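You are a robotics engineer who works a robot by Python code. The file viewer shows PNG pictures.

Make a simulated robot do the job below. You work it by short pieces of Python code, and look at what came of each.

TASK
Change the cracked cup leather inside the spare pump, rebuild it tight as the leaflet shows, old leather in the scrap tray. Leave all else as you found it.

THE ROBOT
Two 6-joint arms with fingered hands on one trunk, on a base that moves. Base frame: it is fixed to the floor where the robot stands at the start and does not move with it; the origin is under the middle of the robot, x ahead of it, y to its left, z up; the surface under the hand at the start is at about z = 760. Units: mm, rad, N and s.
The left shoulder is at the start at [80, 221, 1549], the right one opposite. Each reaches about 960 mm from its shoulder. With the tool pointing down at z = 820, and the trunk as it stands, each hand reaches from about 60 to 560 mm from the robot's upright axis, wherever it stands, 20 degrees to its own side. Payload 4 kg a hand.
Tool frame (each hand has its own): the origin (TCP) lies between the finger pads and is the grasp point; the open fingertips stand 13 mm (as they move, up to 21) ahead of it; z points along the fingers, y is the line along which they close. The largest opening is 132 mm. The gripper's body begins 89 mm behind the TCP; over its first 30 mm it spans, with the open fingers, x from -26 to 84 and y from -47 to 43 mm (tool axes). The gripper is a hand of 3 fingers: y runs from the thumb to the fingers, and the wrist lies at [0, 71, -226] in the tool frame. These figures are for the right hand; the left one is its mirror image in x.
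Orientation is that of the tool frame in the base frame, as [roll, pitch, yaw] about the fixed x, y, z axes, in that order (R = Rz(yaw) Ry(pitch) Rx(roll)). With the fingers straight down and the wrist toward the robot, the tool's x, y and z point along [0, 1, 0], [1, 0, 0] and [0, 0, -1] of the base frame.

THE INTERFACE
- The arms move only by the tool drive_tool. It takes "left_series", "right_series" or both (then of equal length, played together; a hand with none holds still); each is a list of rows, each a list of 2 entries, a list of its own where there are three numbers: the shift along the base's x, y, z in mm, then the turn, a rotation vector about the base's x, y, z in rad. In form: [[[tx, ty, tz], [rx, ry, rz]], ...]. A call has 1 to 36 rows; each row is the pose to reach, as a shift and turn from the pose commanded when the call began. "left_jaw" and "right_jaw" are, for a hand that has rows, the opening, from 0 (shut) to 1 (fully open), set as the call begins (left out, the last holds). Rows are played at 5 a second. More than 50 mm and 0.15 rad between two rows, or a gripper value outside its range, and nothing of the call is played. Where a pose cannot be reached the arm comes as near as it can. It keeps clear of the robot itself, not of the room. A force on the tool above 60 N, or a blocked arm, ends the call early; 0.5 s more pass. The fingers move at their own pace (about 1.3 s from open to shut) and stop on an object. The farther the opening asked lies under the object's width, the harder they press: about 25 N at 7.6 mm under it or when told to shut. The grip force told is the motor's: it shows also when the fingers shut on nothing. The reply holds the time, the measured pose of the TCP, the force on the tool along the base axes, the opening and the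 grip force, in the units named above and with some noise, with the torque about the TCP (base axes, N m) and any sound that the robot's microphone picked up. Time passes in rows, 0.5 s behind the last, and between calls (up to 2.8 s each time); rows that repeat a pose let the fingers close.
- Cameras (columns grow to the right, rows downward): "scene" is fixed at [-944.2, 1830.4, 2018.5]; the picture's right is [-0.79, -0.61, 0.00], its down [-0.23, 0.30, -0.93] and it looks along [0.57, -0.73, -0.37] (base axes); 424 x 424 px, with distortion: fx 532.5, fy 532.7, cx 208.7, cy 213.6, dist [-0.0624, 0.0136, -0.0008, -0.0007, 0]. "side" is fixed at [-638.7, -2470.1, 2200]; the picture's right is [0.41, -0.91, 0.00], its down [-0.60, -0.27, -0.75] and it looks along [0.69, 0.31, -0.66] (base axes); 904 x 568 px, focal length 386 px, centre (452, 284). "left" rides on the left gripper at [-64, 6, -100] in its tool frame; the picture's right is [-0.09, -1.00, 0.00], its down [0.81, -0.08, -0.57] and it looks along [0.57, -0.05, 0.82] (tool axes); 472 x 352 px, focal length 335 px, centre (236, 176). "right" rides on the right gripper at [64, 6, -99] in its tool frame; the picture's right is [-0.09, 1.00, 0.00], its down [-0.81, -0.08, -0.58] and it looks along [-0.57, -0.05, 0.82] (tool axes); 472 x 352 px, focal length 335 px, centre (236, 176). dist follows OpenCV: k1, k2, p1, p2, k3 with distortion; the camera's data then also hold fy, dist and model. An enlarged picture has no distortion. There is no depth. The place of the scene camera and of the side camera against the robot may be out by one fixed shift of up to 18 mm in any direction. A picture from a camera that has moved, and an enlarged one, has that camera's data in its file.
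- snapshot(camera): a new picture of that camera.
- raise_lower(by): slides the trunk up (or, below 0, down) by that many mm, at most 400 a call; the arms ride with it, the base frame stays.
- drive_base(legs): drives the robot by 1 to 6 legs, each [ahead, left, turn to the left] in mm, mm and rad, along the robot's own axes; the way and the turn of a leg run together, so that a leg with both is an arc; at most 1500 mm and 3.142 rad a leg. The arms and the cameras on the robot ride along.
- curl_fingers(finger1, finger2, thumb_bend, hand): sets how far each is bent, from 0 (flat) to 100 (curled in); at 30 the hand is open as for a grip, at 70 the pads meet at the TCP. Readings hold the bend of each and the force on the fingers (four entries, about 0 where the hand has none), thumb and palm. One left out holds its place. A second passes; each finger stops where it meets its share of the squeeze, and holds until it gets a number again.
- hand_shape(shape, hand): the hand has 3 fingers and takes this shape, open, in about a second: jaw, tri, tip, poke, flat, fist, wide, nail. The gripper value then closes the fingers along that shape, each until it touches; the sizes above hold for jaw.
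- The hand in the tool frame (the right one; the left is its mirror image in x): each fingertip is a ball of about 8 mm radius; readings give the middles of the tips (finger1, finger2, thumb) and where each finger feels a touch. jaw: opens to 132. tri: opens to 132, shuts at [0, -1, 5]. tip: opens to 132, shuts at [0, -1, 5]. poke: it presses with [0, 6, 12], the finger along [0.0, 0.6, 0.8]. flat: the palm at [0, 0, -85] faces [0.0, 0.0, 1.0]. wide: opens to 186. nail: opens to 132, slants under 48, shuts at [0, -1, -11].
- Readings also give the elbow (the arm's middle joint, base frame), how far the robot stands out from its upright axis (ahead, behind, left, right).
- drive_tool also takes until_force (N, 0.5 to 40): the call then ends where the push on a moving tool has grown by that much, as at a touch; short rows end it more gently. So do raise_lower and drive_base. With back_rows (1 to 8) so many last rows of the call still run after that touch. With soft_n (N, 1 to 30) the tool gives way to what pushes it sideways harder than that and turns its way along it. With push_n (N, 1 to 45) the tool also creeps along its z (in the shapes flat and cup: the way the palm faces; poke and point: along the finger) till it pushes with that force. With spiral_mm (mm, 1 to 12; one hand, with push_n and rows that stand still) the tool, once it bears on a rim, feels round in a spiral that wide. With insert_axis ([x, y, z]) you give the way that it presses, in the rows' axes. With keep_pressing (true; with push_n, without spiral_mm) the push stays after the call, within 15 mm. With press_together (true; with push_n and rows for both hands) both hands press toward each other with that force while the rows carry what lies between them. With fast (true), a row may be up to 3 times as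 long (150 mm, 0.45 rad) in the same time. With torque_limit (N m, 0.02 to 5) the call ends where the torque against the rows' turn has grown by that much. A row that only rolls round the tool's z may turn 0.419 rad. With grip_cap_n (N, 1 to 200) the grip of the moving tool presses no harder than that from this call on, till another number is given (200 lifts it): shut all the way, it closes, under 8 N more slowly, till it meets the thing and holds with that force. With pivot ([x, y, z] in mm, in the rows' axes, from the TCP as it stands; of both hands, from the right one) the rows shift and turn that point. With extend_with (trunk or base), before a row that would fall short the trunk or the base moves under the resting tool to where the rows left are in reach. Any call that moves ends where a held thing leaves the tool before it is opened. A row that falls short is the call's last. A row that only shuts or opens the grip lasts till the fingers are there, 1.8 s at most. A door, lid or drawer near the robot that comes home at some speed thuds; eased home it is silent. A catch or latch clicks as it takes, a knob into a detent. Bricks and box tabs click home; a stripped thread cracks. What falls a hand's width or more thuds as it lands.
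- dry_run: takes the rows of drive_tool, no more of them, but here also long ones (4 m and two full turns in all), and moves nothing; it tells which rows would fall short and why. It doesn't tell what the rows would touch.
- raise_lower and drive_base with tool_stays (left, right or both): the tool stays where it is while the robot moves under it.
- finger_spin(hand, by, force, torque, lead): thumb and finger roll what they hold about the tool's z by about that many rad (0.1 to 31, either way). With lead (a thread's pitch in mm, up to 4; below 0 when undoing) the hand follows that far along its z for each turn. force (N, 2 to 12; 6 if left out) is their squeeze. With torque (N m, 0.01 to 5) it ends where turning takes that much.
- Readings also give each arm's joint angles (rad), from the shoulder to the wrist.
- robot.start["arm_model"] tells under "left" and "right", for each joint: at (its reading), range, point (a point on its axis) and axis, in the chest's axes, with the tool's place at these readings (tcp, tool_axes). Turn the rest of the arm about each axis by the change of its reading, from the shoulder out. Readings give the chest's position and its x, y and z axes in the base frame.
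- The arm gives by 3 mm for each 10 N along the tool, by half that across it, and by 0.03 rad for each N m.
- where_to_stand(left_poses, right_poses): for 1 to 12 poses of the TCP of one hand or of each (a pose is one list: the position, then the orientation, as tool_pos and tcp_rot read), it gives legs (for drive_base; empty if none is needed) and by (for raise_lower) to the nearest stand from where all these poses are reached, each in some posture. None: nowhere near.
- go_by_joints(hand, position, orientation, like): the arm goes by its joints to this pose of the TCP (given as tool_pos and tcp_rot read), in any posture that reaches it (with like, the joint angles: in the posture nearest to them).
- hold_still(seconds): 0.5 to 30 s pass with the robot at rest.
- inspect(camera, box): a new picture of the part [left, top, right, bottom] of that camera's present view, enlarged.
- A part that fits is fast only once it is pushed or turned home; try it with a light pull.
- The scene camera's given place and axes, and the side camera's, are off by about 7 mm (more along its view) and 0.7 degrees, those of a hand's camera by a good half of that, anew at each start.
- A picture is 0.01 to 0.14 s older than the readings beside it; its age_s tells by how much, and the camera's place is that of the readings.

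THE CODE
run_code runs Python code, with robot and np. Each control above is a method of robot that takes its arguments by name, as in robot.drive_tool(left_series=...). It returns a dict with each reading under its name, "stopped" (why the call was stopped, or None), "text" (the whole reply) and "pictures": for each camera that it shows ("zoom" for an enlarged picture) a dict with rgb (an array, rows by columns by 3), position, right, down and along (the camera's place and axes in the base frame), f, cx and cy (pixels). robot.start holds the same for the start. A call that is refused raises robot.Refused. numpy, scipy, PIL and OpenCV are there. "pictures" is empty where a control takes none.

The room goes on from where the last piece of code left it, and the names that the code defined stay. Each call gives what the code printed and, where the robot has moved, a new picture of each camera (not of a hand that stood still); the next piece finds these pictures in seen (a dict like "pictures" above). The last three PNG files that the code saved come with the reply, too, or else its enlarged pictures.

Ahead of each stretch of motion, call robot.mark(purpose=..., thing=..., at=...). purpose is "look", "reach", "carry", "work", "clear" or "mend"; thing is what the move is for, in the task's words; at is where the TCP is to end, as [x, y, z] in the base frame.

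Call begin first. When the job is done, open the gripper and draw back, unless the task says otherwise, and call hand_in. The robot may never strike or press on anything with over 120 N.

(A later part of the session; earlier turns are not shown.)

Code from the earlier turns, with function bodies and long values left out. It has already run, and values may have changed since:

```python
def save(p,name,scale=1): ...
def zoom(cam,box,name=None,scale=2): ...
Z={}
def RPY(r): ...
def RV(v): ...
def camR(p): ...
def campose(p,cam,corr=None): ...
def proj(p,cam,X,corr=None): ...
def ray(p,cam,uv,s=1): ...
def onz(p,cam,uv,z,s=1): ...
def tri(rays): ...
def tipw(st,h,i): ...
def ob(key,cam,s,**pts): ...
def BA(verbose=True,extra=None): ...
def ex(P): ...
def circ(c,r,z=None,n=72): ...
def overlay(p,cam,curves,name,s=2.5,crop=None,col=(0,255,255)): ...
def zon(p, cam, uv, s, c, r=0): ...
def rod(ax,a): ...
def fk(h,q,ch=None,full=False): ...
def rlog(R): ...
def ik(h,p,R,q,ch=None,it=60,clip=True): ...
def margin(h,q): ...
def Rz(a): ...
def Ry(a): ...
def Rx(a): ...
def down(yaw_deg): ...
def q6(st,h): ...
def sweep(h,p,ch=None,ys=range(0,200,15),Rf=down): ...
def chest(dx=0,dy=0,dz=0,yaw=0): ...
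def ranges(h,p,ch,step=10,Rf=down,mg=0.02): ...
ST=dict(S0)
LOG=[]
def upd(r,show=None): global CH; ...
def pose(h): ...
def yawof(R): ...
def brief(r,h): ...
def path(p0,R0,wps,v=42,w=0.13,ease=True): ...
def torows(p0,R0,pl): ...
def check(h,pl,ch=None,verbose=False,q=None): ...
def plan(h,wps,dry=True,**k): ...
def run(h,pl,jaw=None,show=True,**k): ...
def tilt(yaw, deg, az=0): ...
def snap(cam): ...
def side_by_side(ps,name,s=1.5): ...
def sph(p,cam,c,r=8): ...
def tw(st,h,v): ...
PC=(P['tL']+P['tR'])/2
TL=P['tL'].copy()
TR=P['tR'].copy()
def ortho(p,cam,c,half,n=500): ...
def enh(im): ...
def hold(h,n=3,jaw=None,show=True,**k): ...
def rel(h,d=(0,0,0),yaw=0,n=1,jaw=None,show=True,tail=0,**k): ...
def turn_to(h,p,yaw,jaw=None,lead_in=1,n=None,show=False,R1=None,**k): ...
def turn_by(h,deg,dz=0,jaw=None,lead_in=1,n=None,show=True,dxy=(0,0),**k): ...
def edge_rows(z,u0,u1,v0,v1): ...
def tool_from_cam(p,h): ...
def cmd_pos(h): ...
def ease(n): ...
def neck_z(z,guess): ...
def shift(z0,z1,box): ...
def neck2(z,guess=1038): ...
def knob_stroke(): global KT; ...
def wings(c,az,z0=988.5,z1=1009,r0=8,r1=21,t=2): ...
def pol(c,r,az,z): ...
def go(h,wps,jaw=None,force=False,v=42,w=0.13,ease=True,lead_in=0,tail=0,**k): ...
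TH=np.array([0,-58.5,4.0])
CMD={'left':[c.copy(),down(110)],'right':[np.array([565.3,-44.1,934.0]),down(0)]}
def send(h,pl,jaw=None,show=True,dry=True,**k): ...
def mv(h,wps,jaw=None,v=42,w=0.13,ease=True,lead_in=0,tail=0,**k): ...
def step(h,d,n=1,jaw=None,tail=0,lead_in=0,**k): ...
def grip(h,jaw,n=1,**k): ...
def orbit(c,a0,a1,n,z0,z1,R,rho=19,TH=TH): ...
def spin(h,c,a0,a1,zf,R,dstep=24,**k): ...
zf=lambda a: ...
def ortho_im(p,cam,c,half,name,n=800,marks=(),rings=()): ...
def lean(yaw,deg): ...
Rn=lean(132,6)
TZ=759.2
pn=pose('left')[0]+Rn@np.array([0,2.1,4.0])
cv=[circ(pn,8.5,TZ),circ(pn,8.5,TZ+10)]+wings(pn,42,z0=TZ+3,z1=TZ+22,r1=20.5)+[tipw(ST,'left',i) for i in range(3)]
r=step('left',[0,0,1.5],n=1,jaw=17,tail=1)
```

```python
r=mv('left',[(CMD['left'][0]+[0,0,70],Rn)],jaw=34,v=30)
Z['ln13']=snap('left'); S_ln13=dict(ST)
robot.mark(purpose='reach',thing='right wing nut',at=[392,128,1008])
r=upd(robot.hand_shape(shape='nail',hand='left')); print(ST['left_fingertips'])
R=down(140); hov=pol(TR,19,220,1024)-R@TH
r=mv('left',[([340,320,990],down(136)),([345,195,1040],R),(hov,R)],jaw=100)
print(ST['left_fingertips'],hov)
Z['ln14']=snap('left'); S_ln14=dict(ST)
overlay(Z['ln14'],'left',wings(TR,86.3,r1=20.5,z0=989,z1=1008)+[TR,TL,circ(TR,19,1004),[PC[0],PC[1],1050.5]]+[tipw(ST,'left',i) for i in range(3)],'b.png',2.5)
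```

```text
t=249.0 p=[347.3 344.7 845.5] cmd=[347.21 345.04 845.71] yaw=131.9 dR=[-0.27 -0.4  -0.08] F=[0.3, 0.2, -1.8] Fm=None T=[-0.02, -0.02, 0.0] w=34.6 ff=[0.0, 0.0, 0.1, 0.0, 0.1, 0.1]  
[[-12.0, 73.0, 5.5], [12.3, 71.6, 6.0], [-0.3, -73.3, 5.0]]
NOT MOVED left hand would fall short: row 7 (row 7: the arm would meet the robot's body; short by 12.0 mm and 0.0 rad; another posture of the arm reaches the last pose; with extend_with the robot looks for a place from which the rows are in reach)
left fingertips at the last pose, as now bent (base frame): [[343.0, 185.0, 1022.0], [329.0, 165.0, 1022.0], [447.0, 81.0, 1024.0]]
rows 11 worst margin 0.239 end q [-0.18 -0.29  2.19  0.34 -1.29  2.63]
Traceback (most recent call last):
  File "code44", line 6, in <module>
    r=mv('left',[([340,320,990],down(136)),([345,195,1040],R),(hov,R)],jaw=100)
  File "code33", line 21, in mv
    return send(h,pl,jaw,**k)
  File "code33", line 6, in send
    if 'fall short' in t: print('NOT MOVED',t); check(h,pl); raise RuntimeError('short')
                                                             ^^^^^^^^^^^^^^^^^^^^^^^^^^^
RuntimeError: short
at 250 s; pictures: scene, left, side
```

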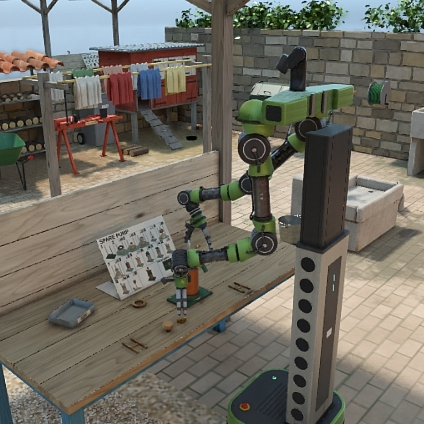

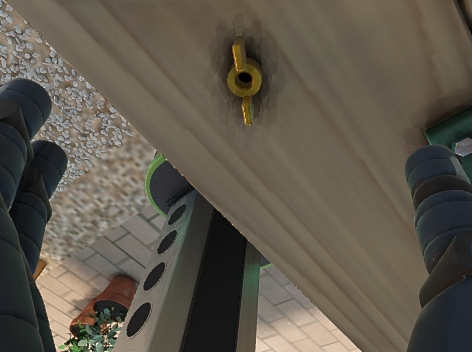

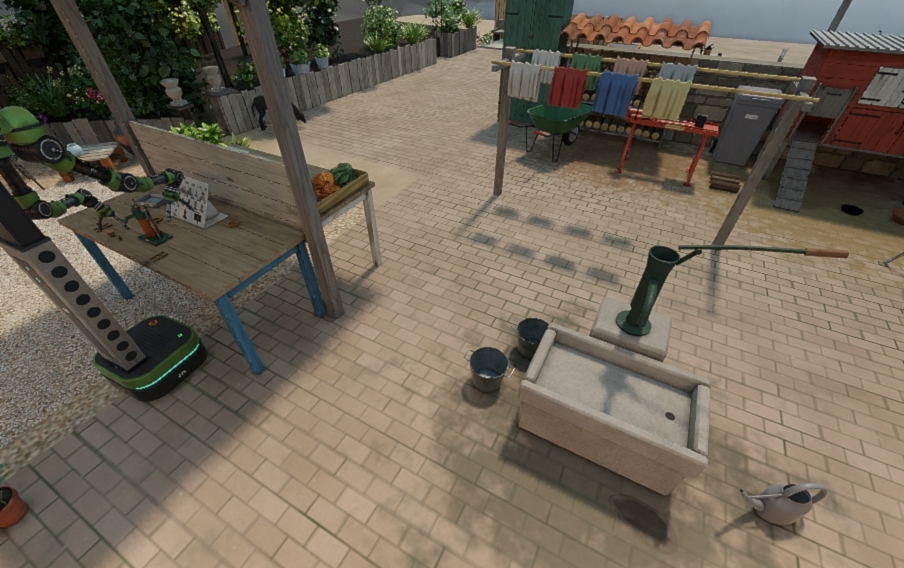

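```python
r=mv('left',[([368,315,1000],down(134)),([388,205,1078],down(138)),(hov+[0,8,28],R),(hov,R)],jaw=100)
print(ST['left_fingertips'],hov)
Z['ln14']=snap('left'); S_ln14=dict(ST)
overlay(Z['ln14'],'left',wings(TR,86.3,r1=20.5,z0=989,z1=1008)+[TR,TL,circ(TR,19,1004),[PC[0],PC[1],1050.5]]+[tipw(ST,'left',i) for i in range(3)],'b.png',2.5)
```

```text
t=252.9 p=[ 389.2  129.4 1025.8] cmd=[ 391.55  128.44 1028.  ] yaw=140.0 dR=[ 0.01 -0.35 -0.  ] F=[-0.3, 0.0, -0.2] Fm=None T=[-0.04, 0.02, -0.01] w=97.9 ff=[0.0, 0.0, 0.1, 0.0, 0.0, 0.0]  
[[-12.3, 57.9, 4.9], [12.0, 58.5, 4.3], [-0.4, -59.1, 4.1]] [ 391.55  128.44 1028.  ]
at 253 s; pictures: scene, left, side, b.png
```

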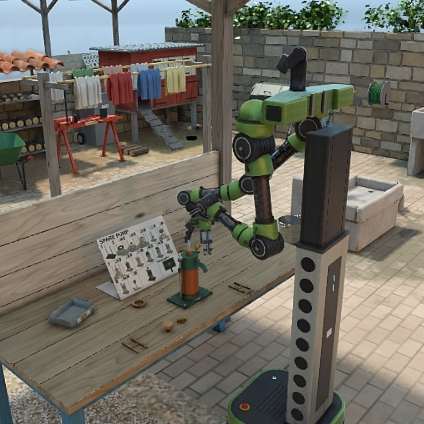

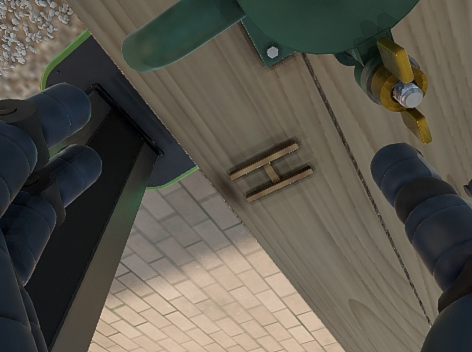

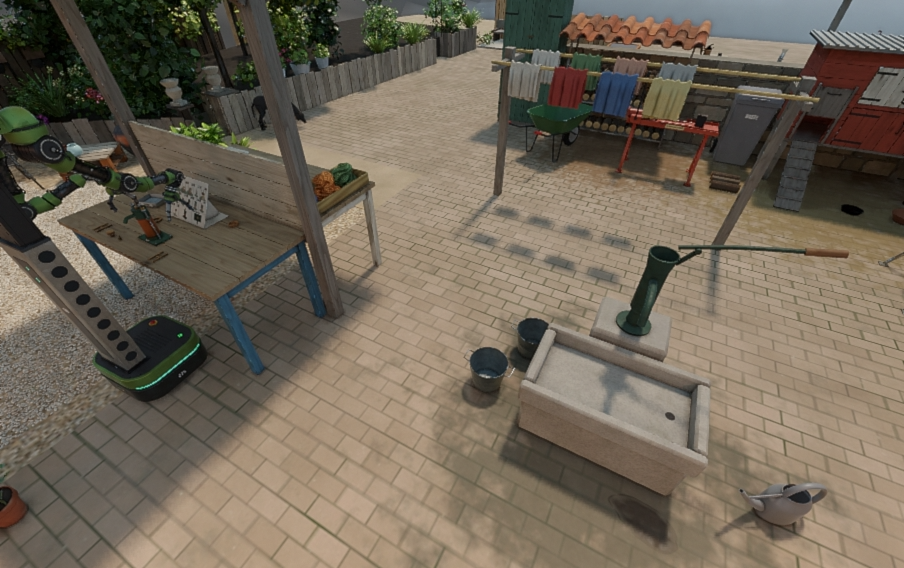

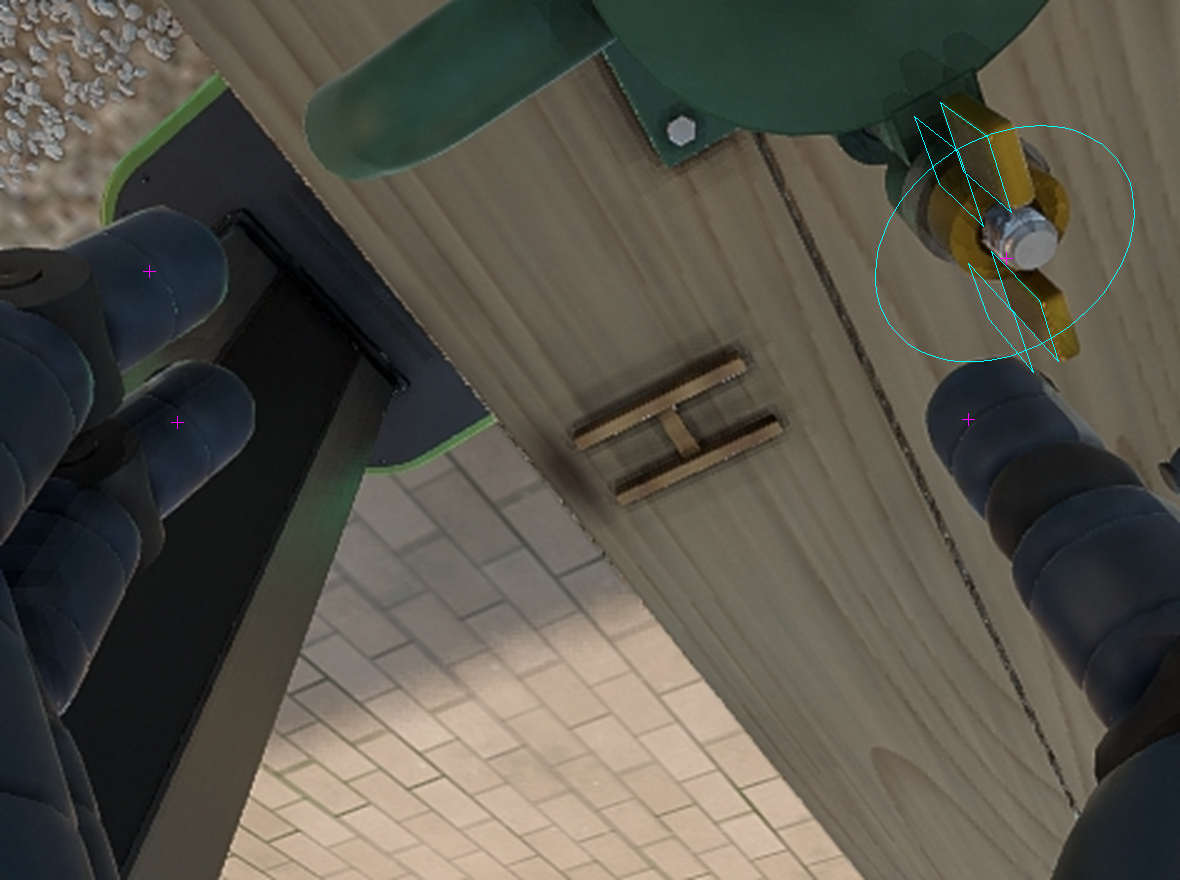

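```python
r=mv('left',[(pol(TR,19,220,1004)-R@TH,R)],v=12,until_force=5)
Z['ln15']=snap('left'); S_ln15=dict(ST)
robot.mark(purpose='work',thing='right wing nut',at=(pol(TR,19,20,1009)-R@TH).tolist())
r=send('left',orbit(TR,220,270,7,1004,1004,R),until_force=5)
print(CMD['left'][0]+R@TH-TR)
Z['n15']=zoom('scene',[175,235,215,275],'a.png',2)
overlay(Z['ln15'],'left',wings(TR,86.3,r1=20.5,z0=989,z1=1008)+[TR,TL,circ(TR,19,1004),[PC[0],PC[1],1050.5]]+[tipw(S_ln15,'left',i) for i in range(3)],'b.png',2.5)
```

```text
t=254.2 p=[ 390.9  127.1 1008.1] cmd=[ 391.55  128.44 1008.  ] yaw=140.2 dR=[-0.12 -0.32  0.17] F=[-0.2, 0.2, 0.4] Fm=None T=[-0.01, 0.02, 0.02] w=97.9 ff=[0.0, 0.0, 0.0, 0.0, 0.1, 0.0]  
t=256.2 p=[ 404.8  121.2 1008.3] cmd=[ 406.11  121.66 1008.  ] yaw=139.9 dR=[-0.08 -0.28 -0.06] F=[-3.1, -0.4, -1.4] Fm=None T=[0.01, 0.02, -0.09] w=100.3 ff=[0.0, 0.0, 0.0, 0.1, 2.0, 0.0]  
[  0.   -19.    -1.84]
at 256 s; pictures: scene, left, side, a.png, b.png
```

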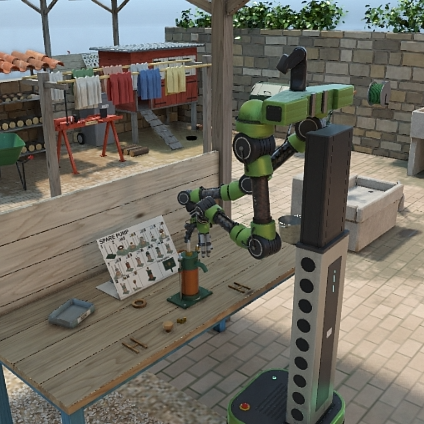

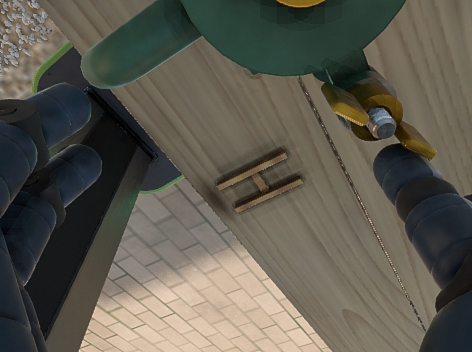

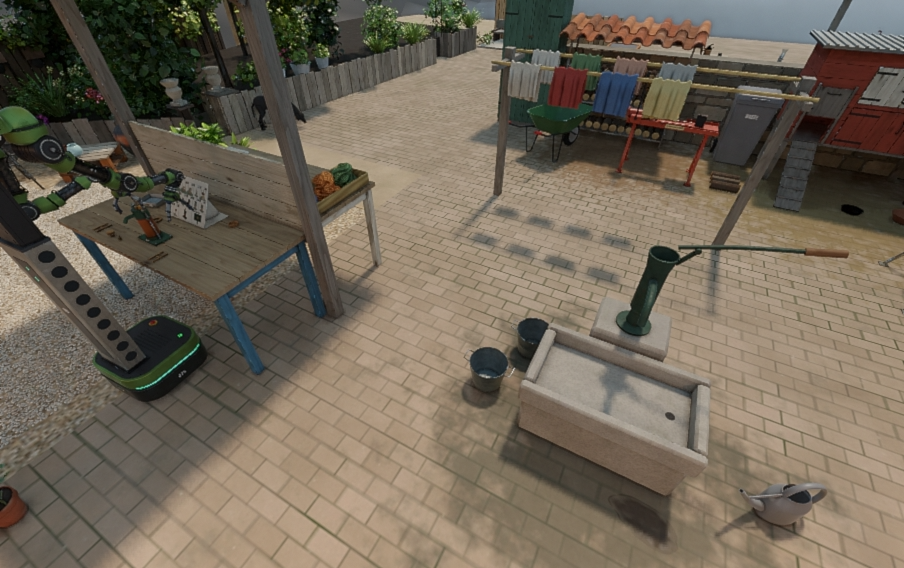

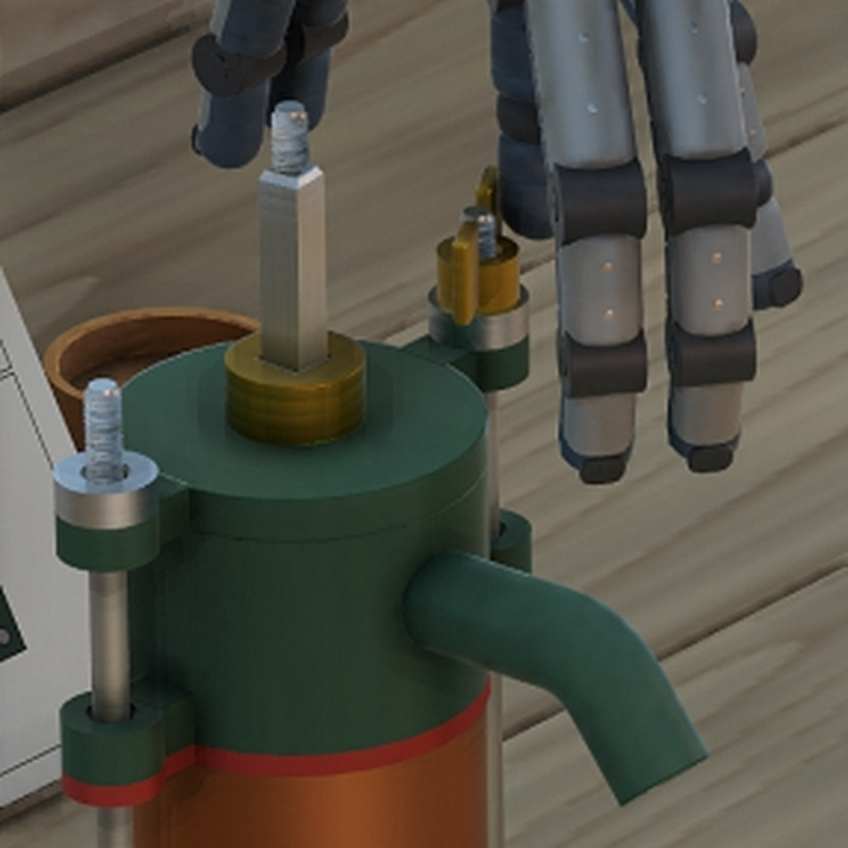

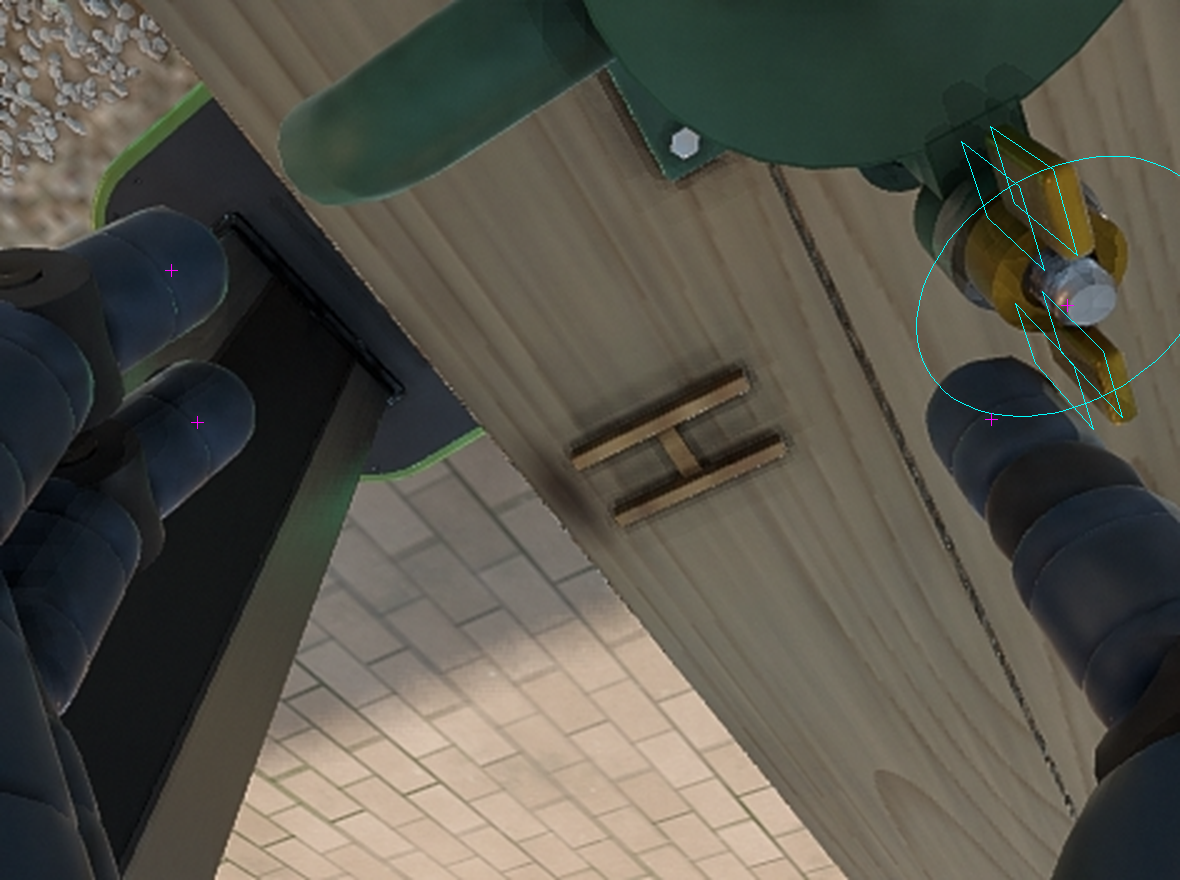

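```python
TRc=TR+[1,-1,0]; zf=lambda a:1004+1.0*(a-270)/360
r=spin('left',TRc,270,1080,zf,R)
r=spin('left',TRc,1080,1820,zf,R)
Z['ln16']=zoom('left',[300,80,472,260],'b.png',2); S_ln16=dict(ST); Z['n16']=zoom('scene',[175,235,215,275],'a.png',2)
ortho_im(Z['ln16'],'left',[TRc[0],TRc[1],1013.4],30,'c.png',marks=(52,),rings=(20.5,))
```

```text
t=263.5 p=[ 425.2  139.  1011.7] cmd=[ 426.11  139.66 1010.25] yaw=139.9 dR=[-0.12 -0.32 -0.06] F=[0.7, -1.5, -0.8] Fm=None T=[0.0, -0.01, -0.07] w=99.8 ff=[0.1, 0.0, 0.0, 0.0, 2.1, 0.0]  
t=270.1 p=[ 425.7  143.6 1013.8] cmd=[ 424.96  146.15 1012.31] yaw=140.0 dR=[-0.28 -0.33 -0.  ] F=[-0.2, 0.0, -0.9] Fm=None T=[0.02, -0.01, -0.01] w=98.9 ff=[0.0, 0.0, 0.1, 0.0, 0.1, 0.0]
at 270 s; pictures: scene, left, side, b.png, a.png, c.png
```

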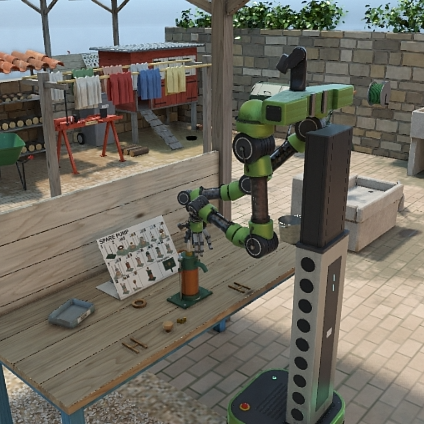

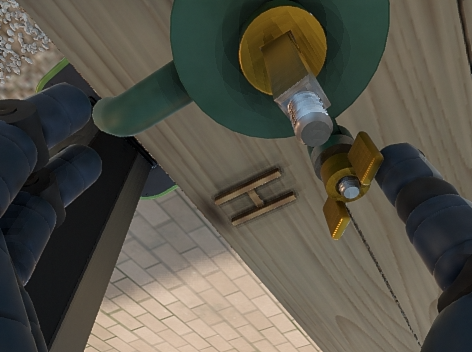

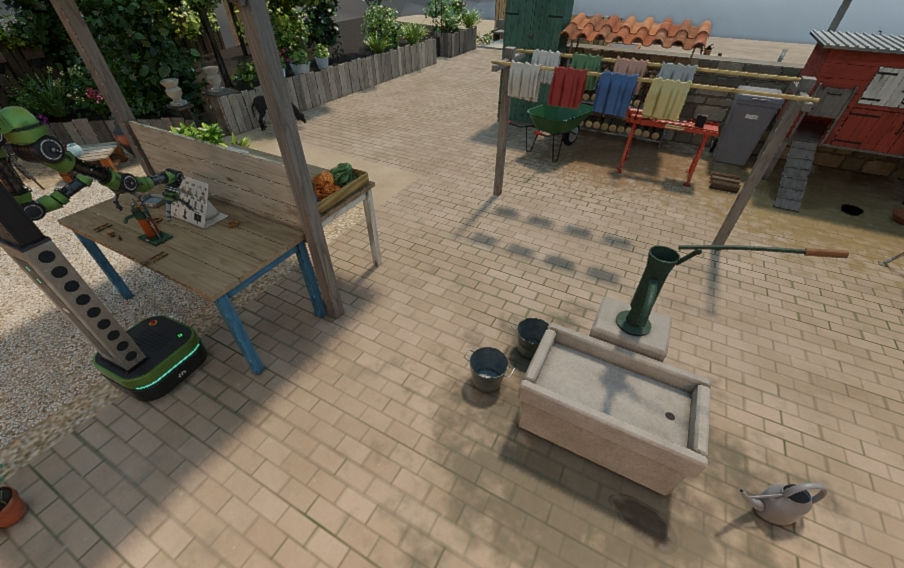

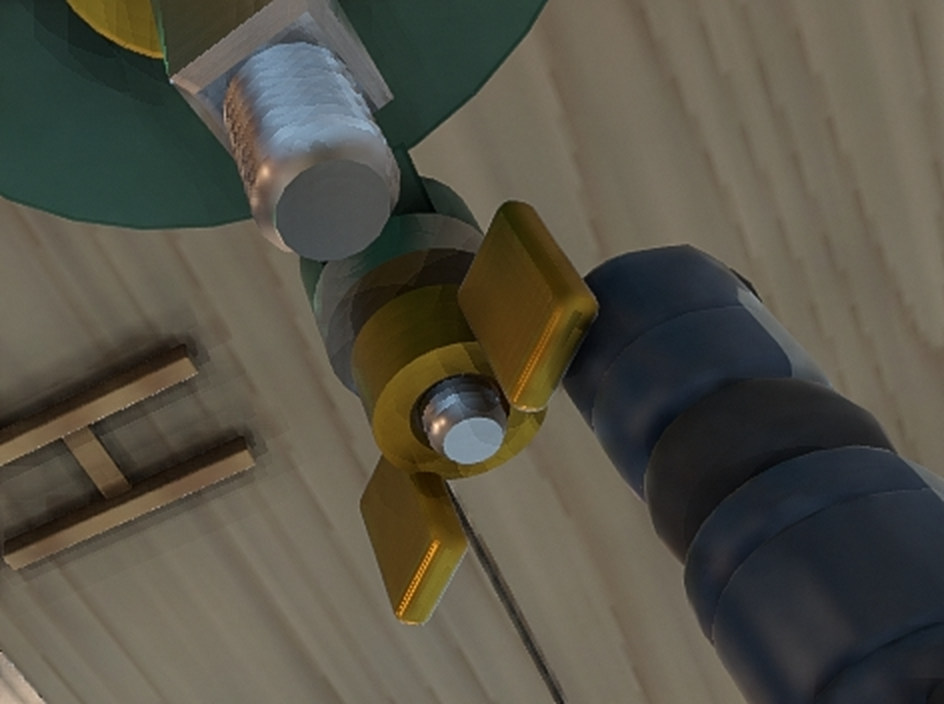

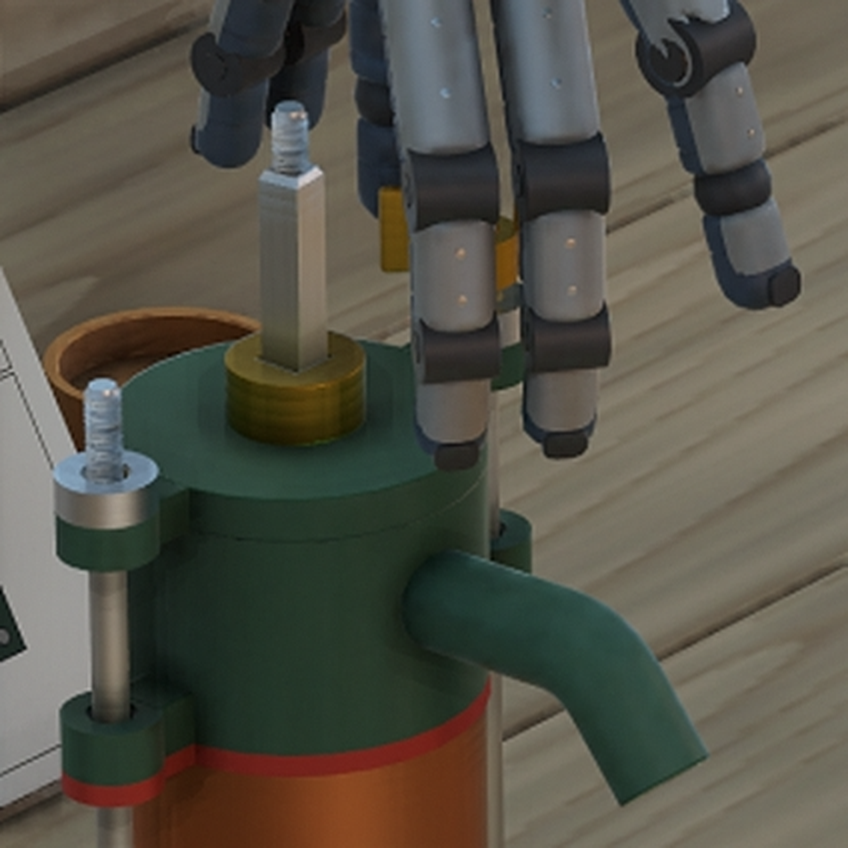

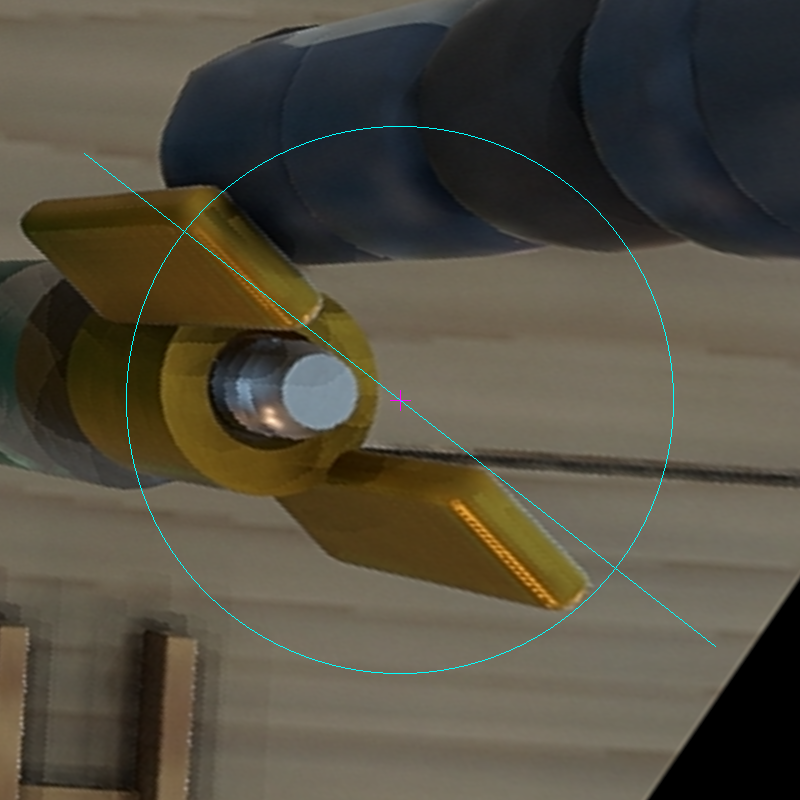

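```python
Rn2=down(133); TRn=TR+[0.6,-0.3,0]
tg=np.array([TRn[0],TRn[1],1003])-Rn2[:,1]*2.1
robot.mark(purpose='reach',thing='right wing nut',at=tg.tolist())
r=mv('left',[(tg,Rn2)],v=25)
r=grip('left',25); print(ST['left_fingertips'],ST['left_bend'])
Z['ln17']=zoom('left',[116,60,356,260]); S_ln17=dict(ST); Z['n17']=zoom('side',[122,186,158,214])
overlay(Z['ln17'],'left',wings(TRn,43,z0=994.4,z1=1013.4,r1=20.5)+[circ(TRn,3,1006),circ(TRn,8.5,1001.4)]+[tipw(ST,'left',i) for i in range(3)],'a.png',2.5)
overlay(Z['n17'],'side',[tipw(ST,'left',i) for i in range(3)],'b.png',1.5)
```

```text
t=271.5 p=[ 451.4  102.2 1003.7] cmd=[ 452.95  101.22 1003.  ] yaw=133.1 dR=[-0.36 -0.25  0.06] F=[0.1, 0.4, 0.3] Fm=None T=[0.0, 0.02, 0.0] w=98.9 ff=[0.0, 0.0, 0.0, 0.1, 0.0, 0.0]  
t=273.6 p=[ 451.6  102.2 1003.6] cmd=[ 452.95  101.22 1003.  ] yaw=133.1 dR=[-0.44 -0.33  0.06] F=[-0.3, 0.1, 0.7] Fm=[-0.09, 0.0, -0.16] T=[0.03, 0.02, 0.01] w=24.9 ff=[0.1, 0.0, 0.1, 0.0, 0.0, 0.1]  
[[-12.4, 20.4, -10.8], [11.8, 19.2, -10.9], [-0.7, -20.7, -11.7]] [68.0, 68.0, 48.0]
at 274 s; pictures: scene, left, side, a.png, b.png
```

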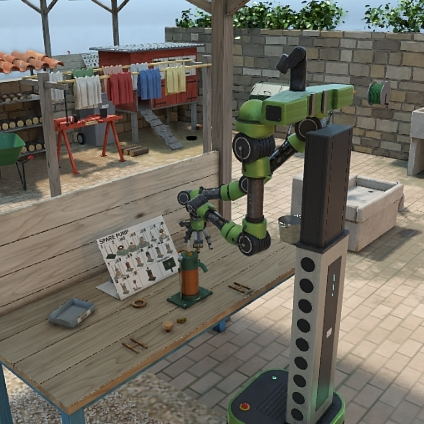

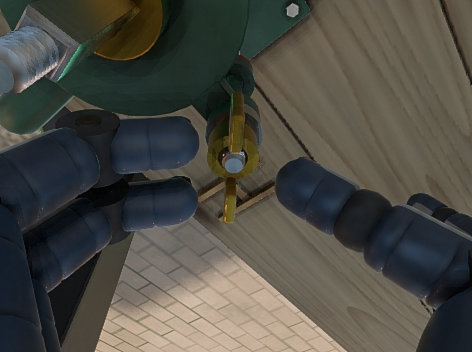

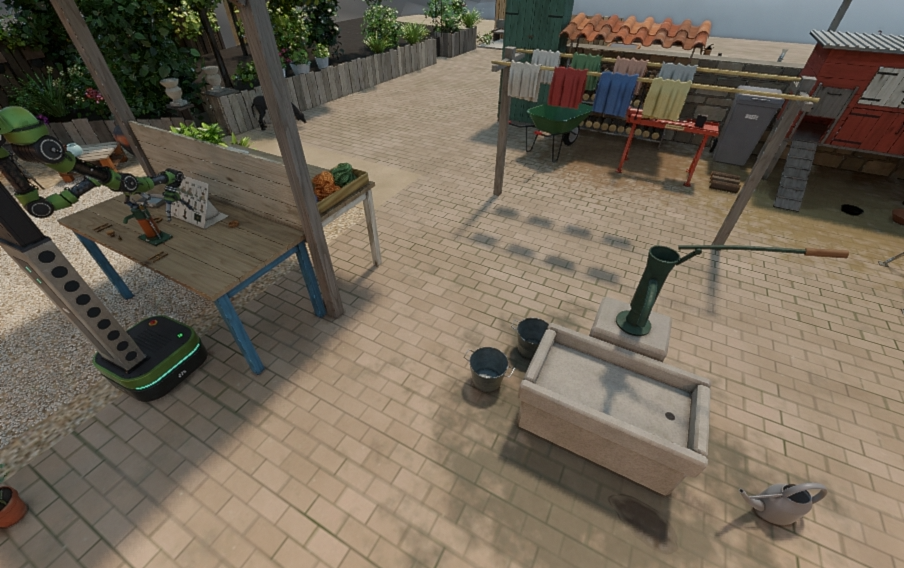

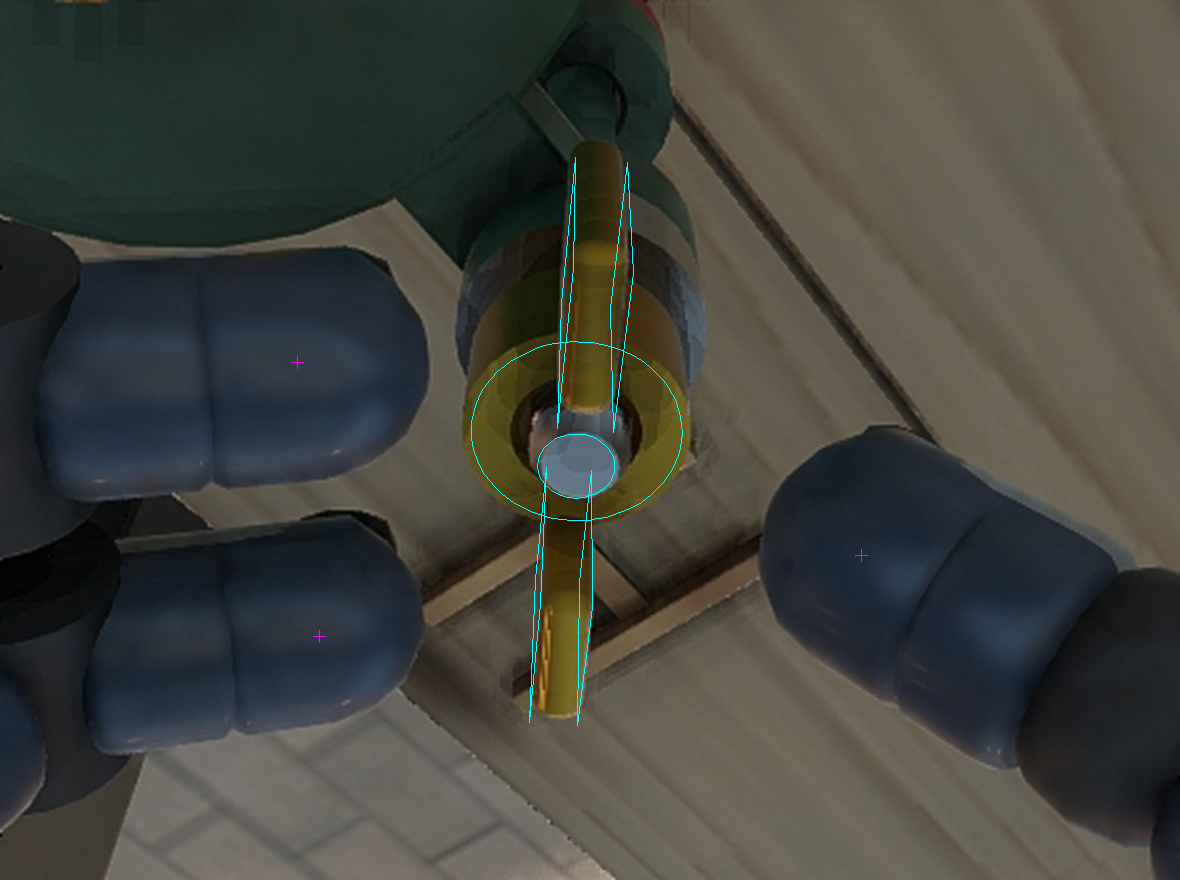

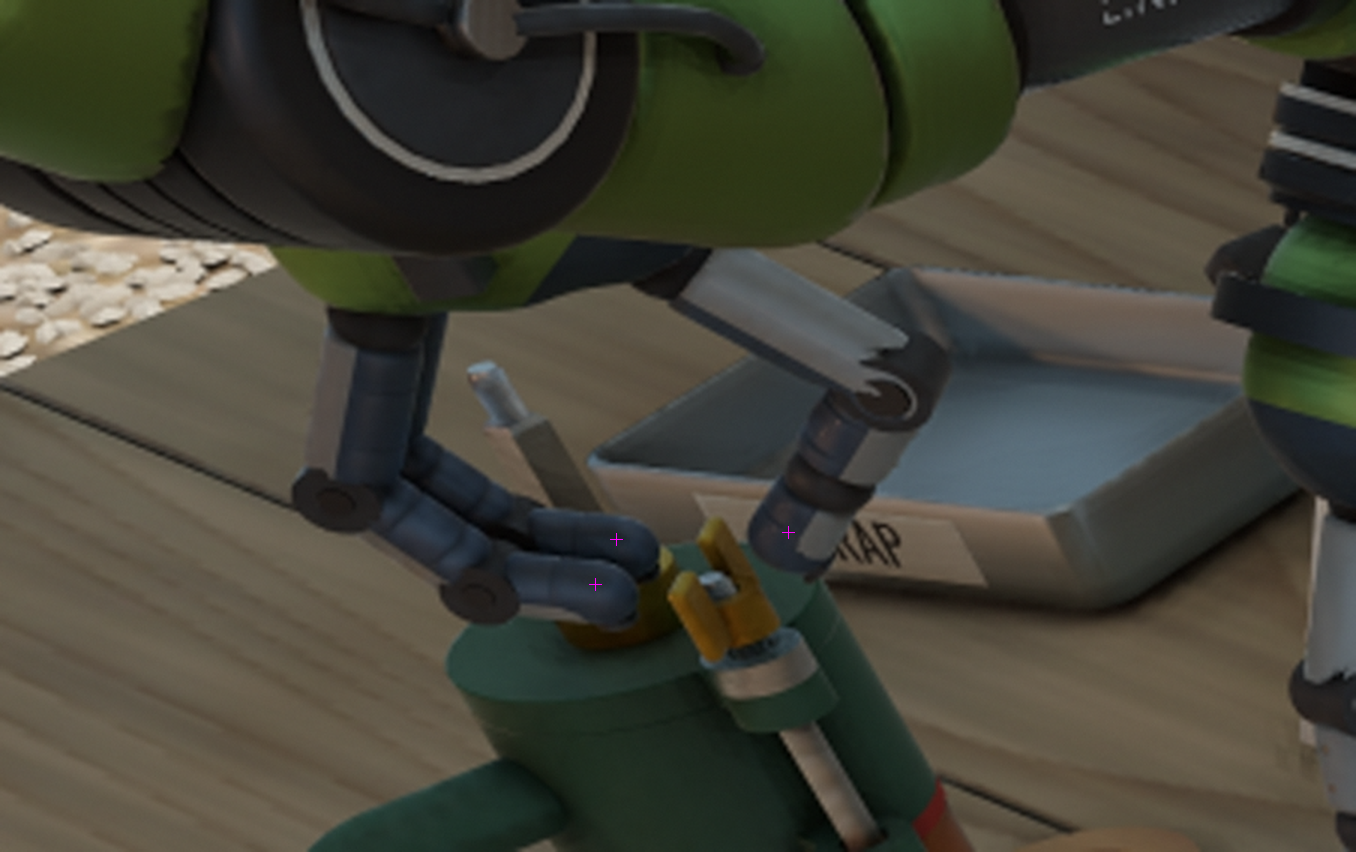

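```python
r=step('left',[0.4,-0.5,-14.2],n=3)
r=grip('left',0,grip_cap_n=9); print(ST['left_fingertips'],r.get('left_touch'))
Z['ln18']=zoom('left',[136,60,336,260]); S_ln18=dict(ST); NUT_R_AT=(CMD['left'][0].copy(),Rn2)
robot.mark(purpose='carry',thing='right wing nut',at=(CMD['left'][0]+[0,0,24]).tolist())
r=step('left',[0,0,24],n=5,until_force=4); print(ST['left_fingertips'],r.get('left_touch'))
Z['ln19']=zoom('left',[136,60,336,260]); S_ln19=dict(ST)
side_by_side([Z['ln18'],Z['ln19']],'a.png',1.7); Z['n19']=zoom('side',[122,186,158,214],'b.png',1.3)
```

```text
t=274.6 p=[454.2 102.4 989.3] cmd=[453.35 100.72 988.8 ] yaw=133.1 dR=[-0.44 -0.33  0.06] F=[0.5, -0.2, -0.2] Fm=None T=[0.0, -0.02, 0.01] w=24.9 ff=[0.0, 0.1, 0.1, 0.0, 0.1, 0.0]  
t=276.4 p=[454.2 102.1 989.3] cmd=[453.35 100.72 988.8 ] yaw=133.1 dR=[-0.44 -0.33  0.06] F=[1.0, -2.0, -0.2] Fm=[0.17, -0.78, 0.09] T=[0.04, 0.06, 0.02] w=9.8 ff=[3.5, 2.8, 0.0, 0.1, 8.2, 0.0]  
[[-11.2, 13.5, -11.9], [11.7, 12.0, -11.8], [0.1, -12.9, -12.8]] [[-7.0, 9.3, -11.7], [6.6, 8.5, -12.5], [-1.1, -5.4, -11.5]]
t=277.9 p=[ 453.2  101.5 1012.8] cmd=[ 453.35  100.72 1012.8 ] yaw=133.1 dR=[-0.44 -0.33  0.06] F=[-0.7, -0.6, -0.9] Fm=None T=[0.01, -0.03, 0.02] w=9.5 ff=[4.7, 3.7, 0.1, 0.1, 6.8, 0.0]  
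[[-12.0, 12.7, -11.0], [11.7, 12.0, -11.8], [0.1, -12.9, -12.8]] [[-7.4, 8.6, -12.0], [7.4, 8.3, -12.1], [-1.1, -6.5, -12.0]]
at 278 s; pictures: scene, left, side, a.png, b.png
```

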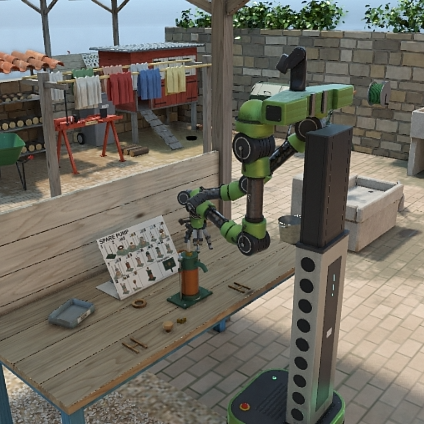

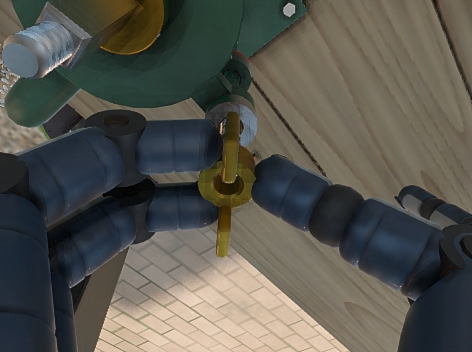

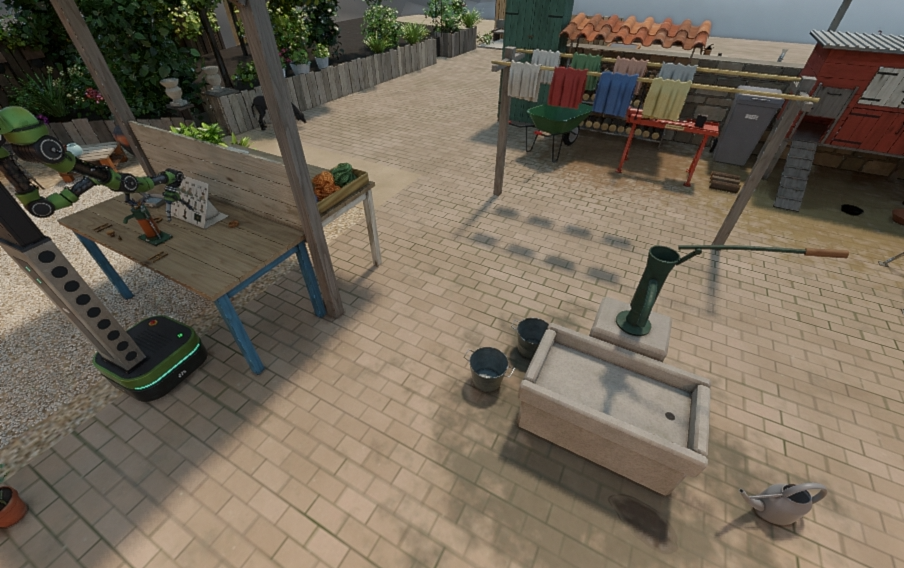

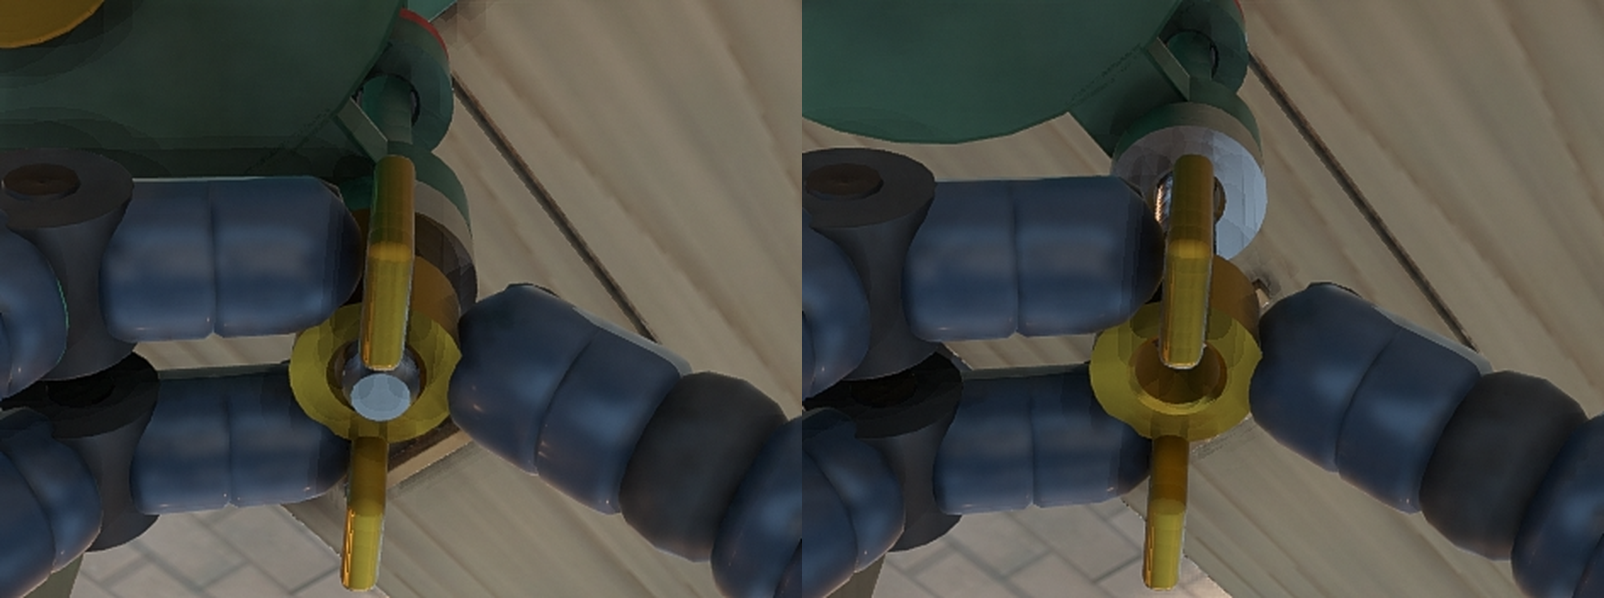

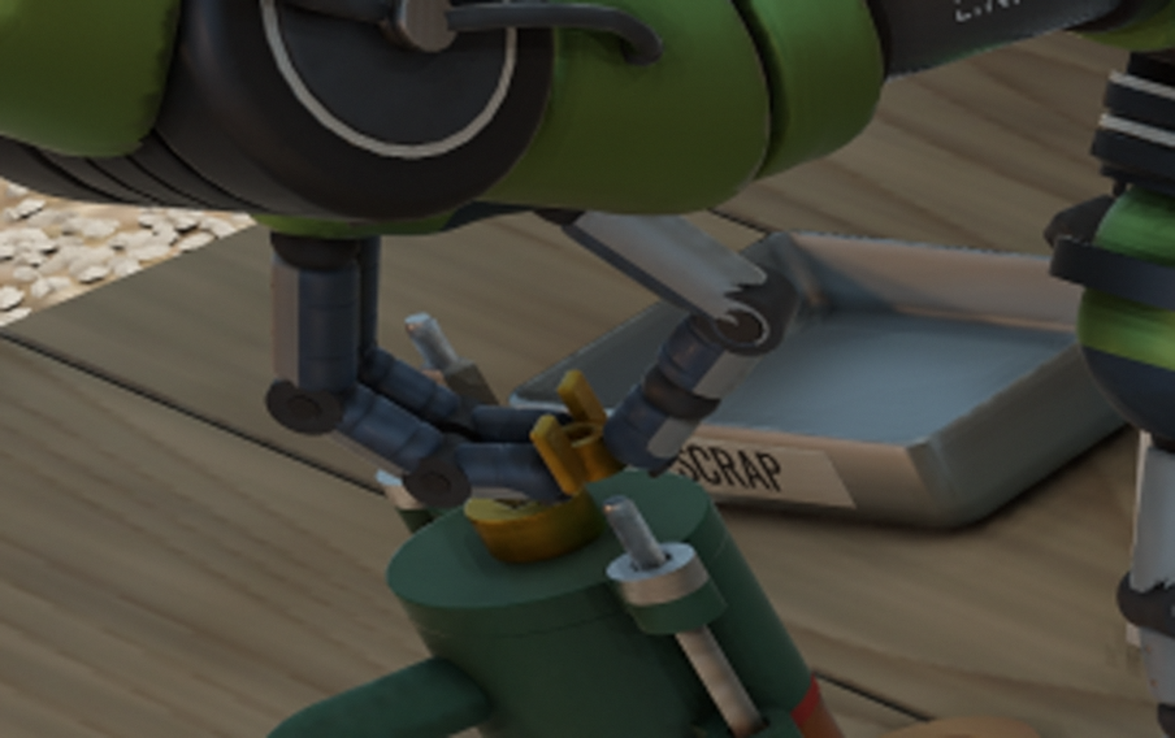

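```python
robot.mark(purpose='carry',thing='right wing nut',at=[425,350,758])
r=mv('left',[([453,102,1060],Rn2),([447,190,1075],Rn2),([430,325,990],Rn2),([425,350,850],Rn2),([425,350,768],Rn2)])
r=step('left',[0,0,-14],n=8,until_force=2.5); print(ST['left_fingertips'],r.get('left_touch'))
Z['ln20']=zoom('left',[136,60,336,260]); side_by_side([Z['ln19'],Z['ln20']],'a.png',1.7); S_ln20=dict(ST)
```

```text
t=281.9 p=[428.6 351.4 770. ] cmd=[425. 350. 768.] yaw=133.1 dR=[-0.28 -0.34  0.06] F=[0.1, 0.3, -1.5] Fm=None T=[0.01, -0.02, 0.01] w=9.2 ff=[5.2, 3.4, 0.1, 0.0, 6.7, 0.0]  
t=284.1 p=[425.4 350.2 757.4] cmd=[424.96 350.   757.21] yaw=133.1 dR=[-0.28 -0.34  0.06] F=[0.3, 0.4, 1.0] Fm=None T=[0.01, 0.05, 0.02] w=9.4 ff=[5.4, 3.6, 0.1, 0.0, 8.0, 0.0] STOP stopped in row 8 (left hand): the force on the tool changed by as much 
[[-11.7, 13.6, -12.5], [12.6, 12.4, -10.9], [0.1, -11.8, -13.2]] [[-7.5, 9.9, -11.6], [7.6, 9.3, -11.5], [-1.2, -5.6, -12.3]]
at 284 s; pictures: scene, left, side, a.png
```

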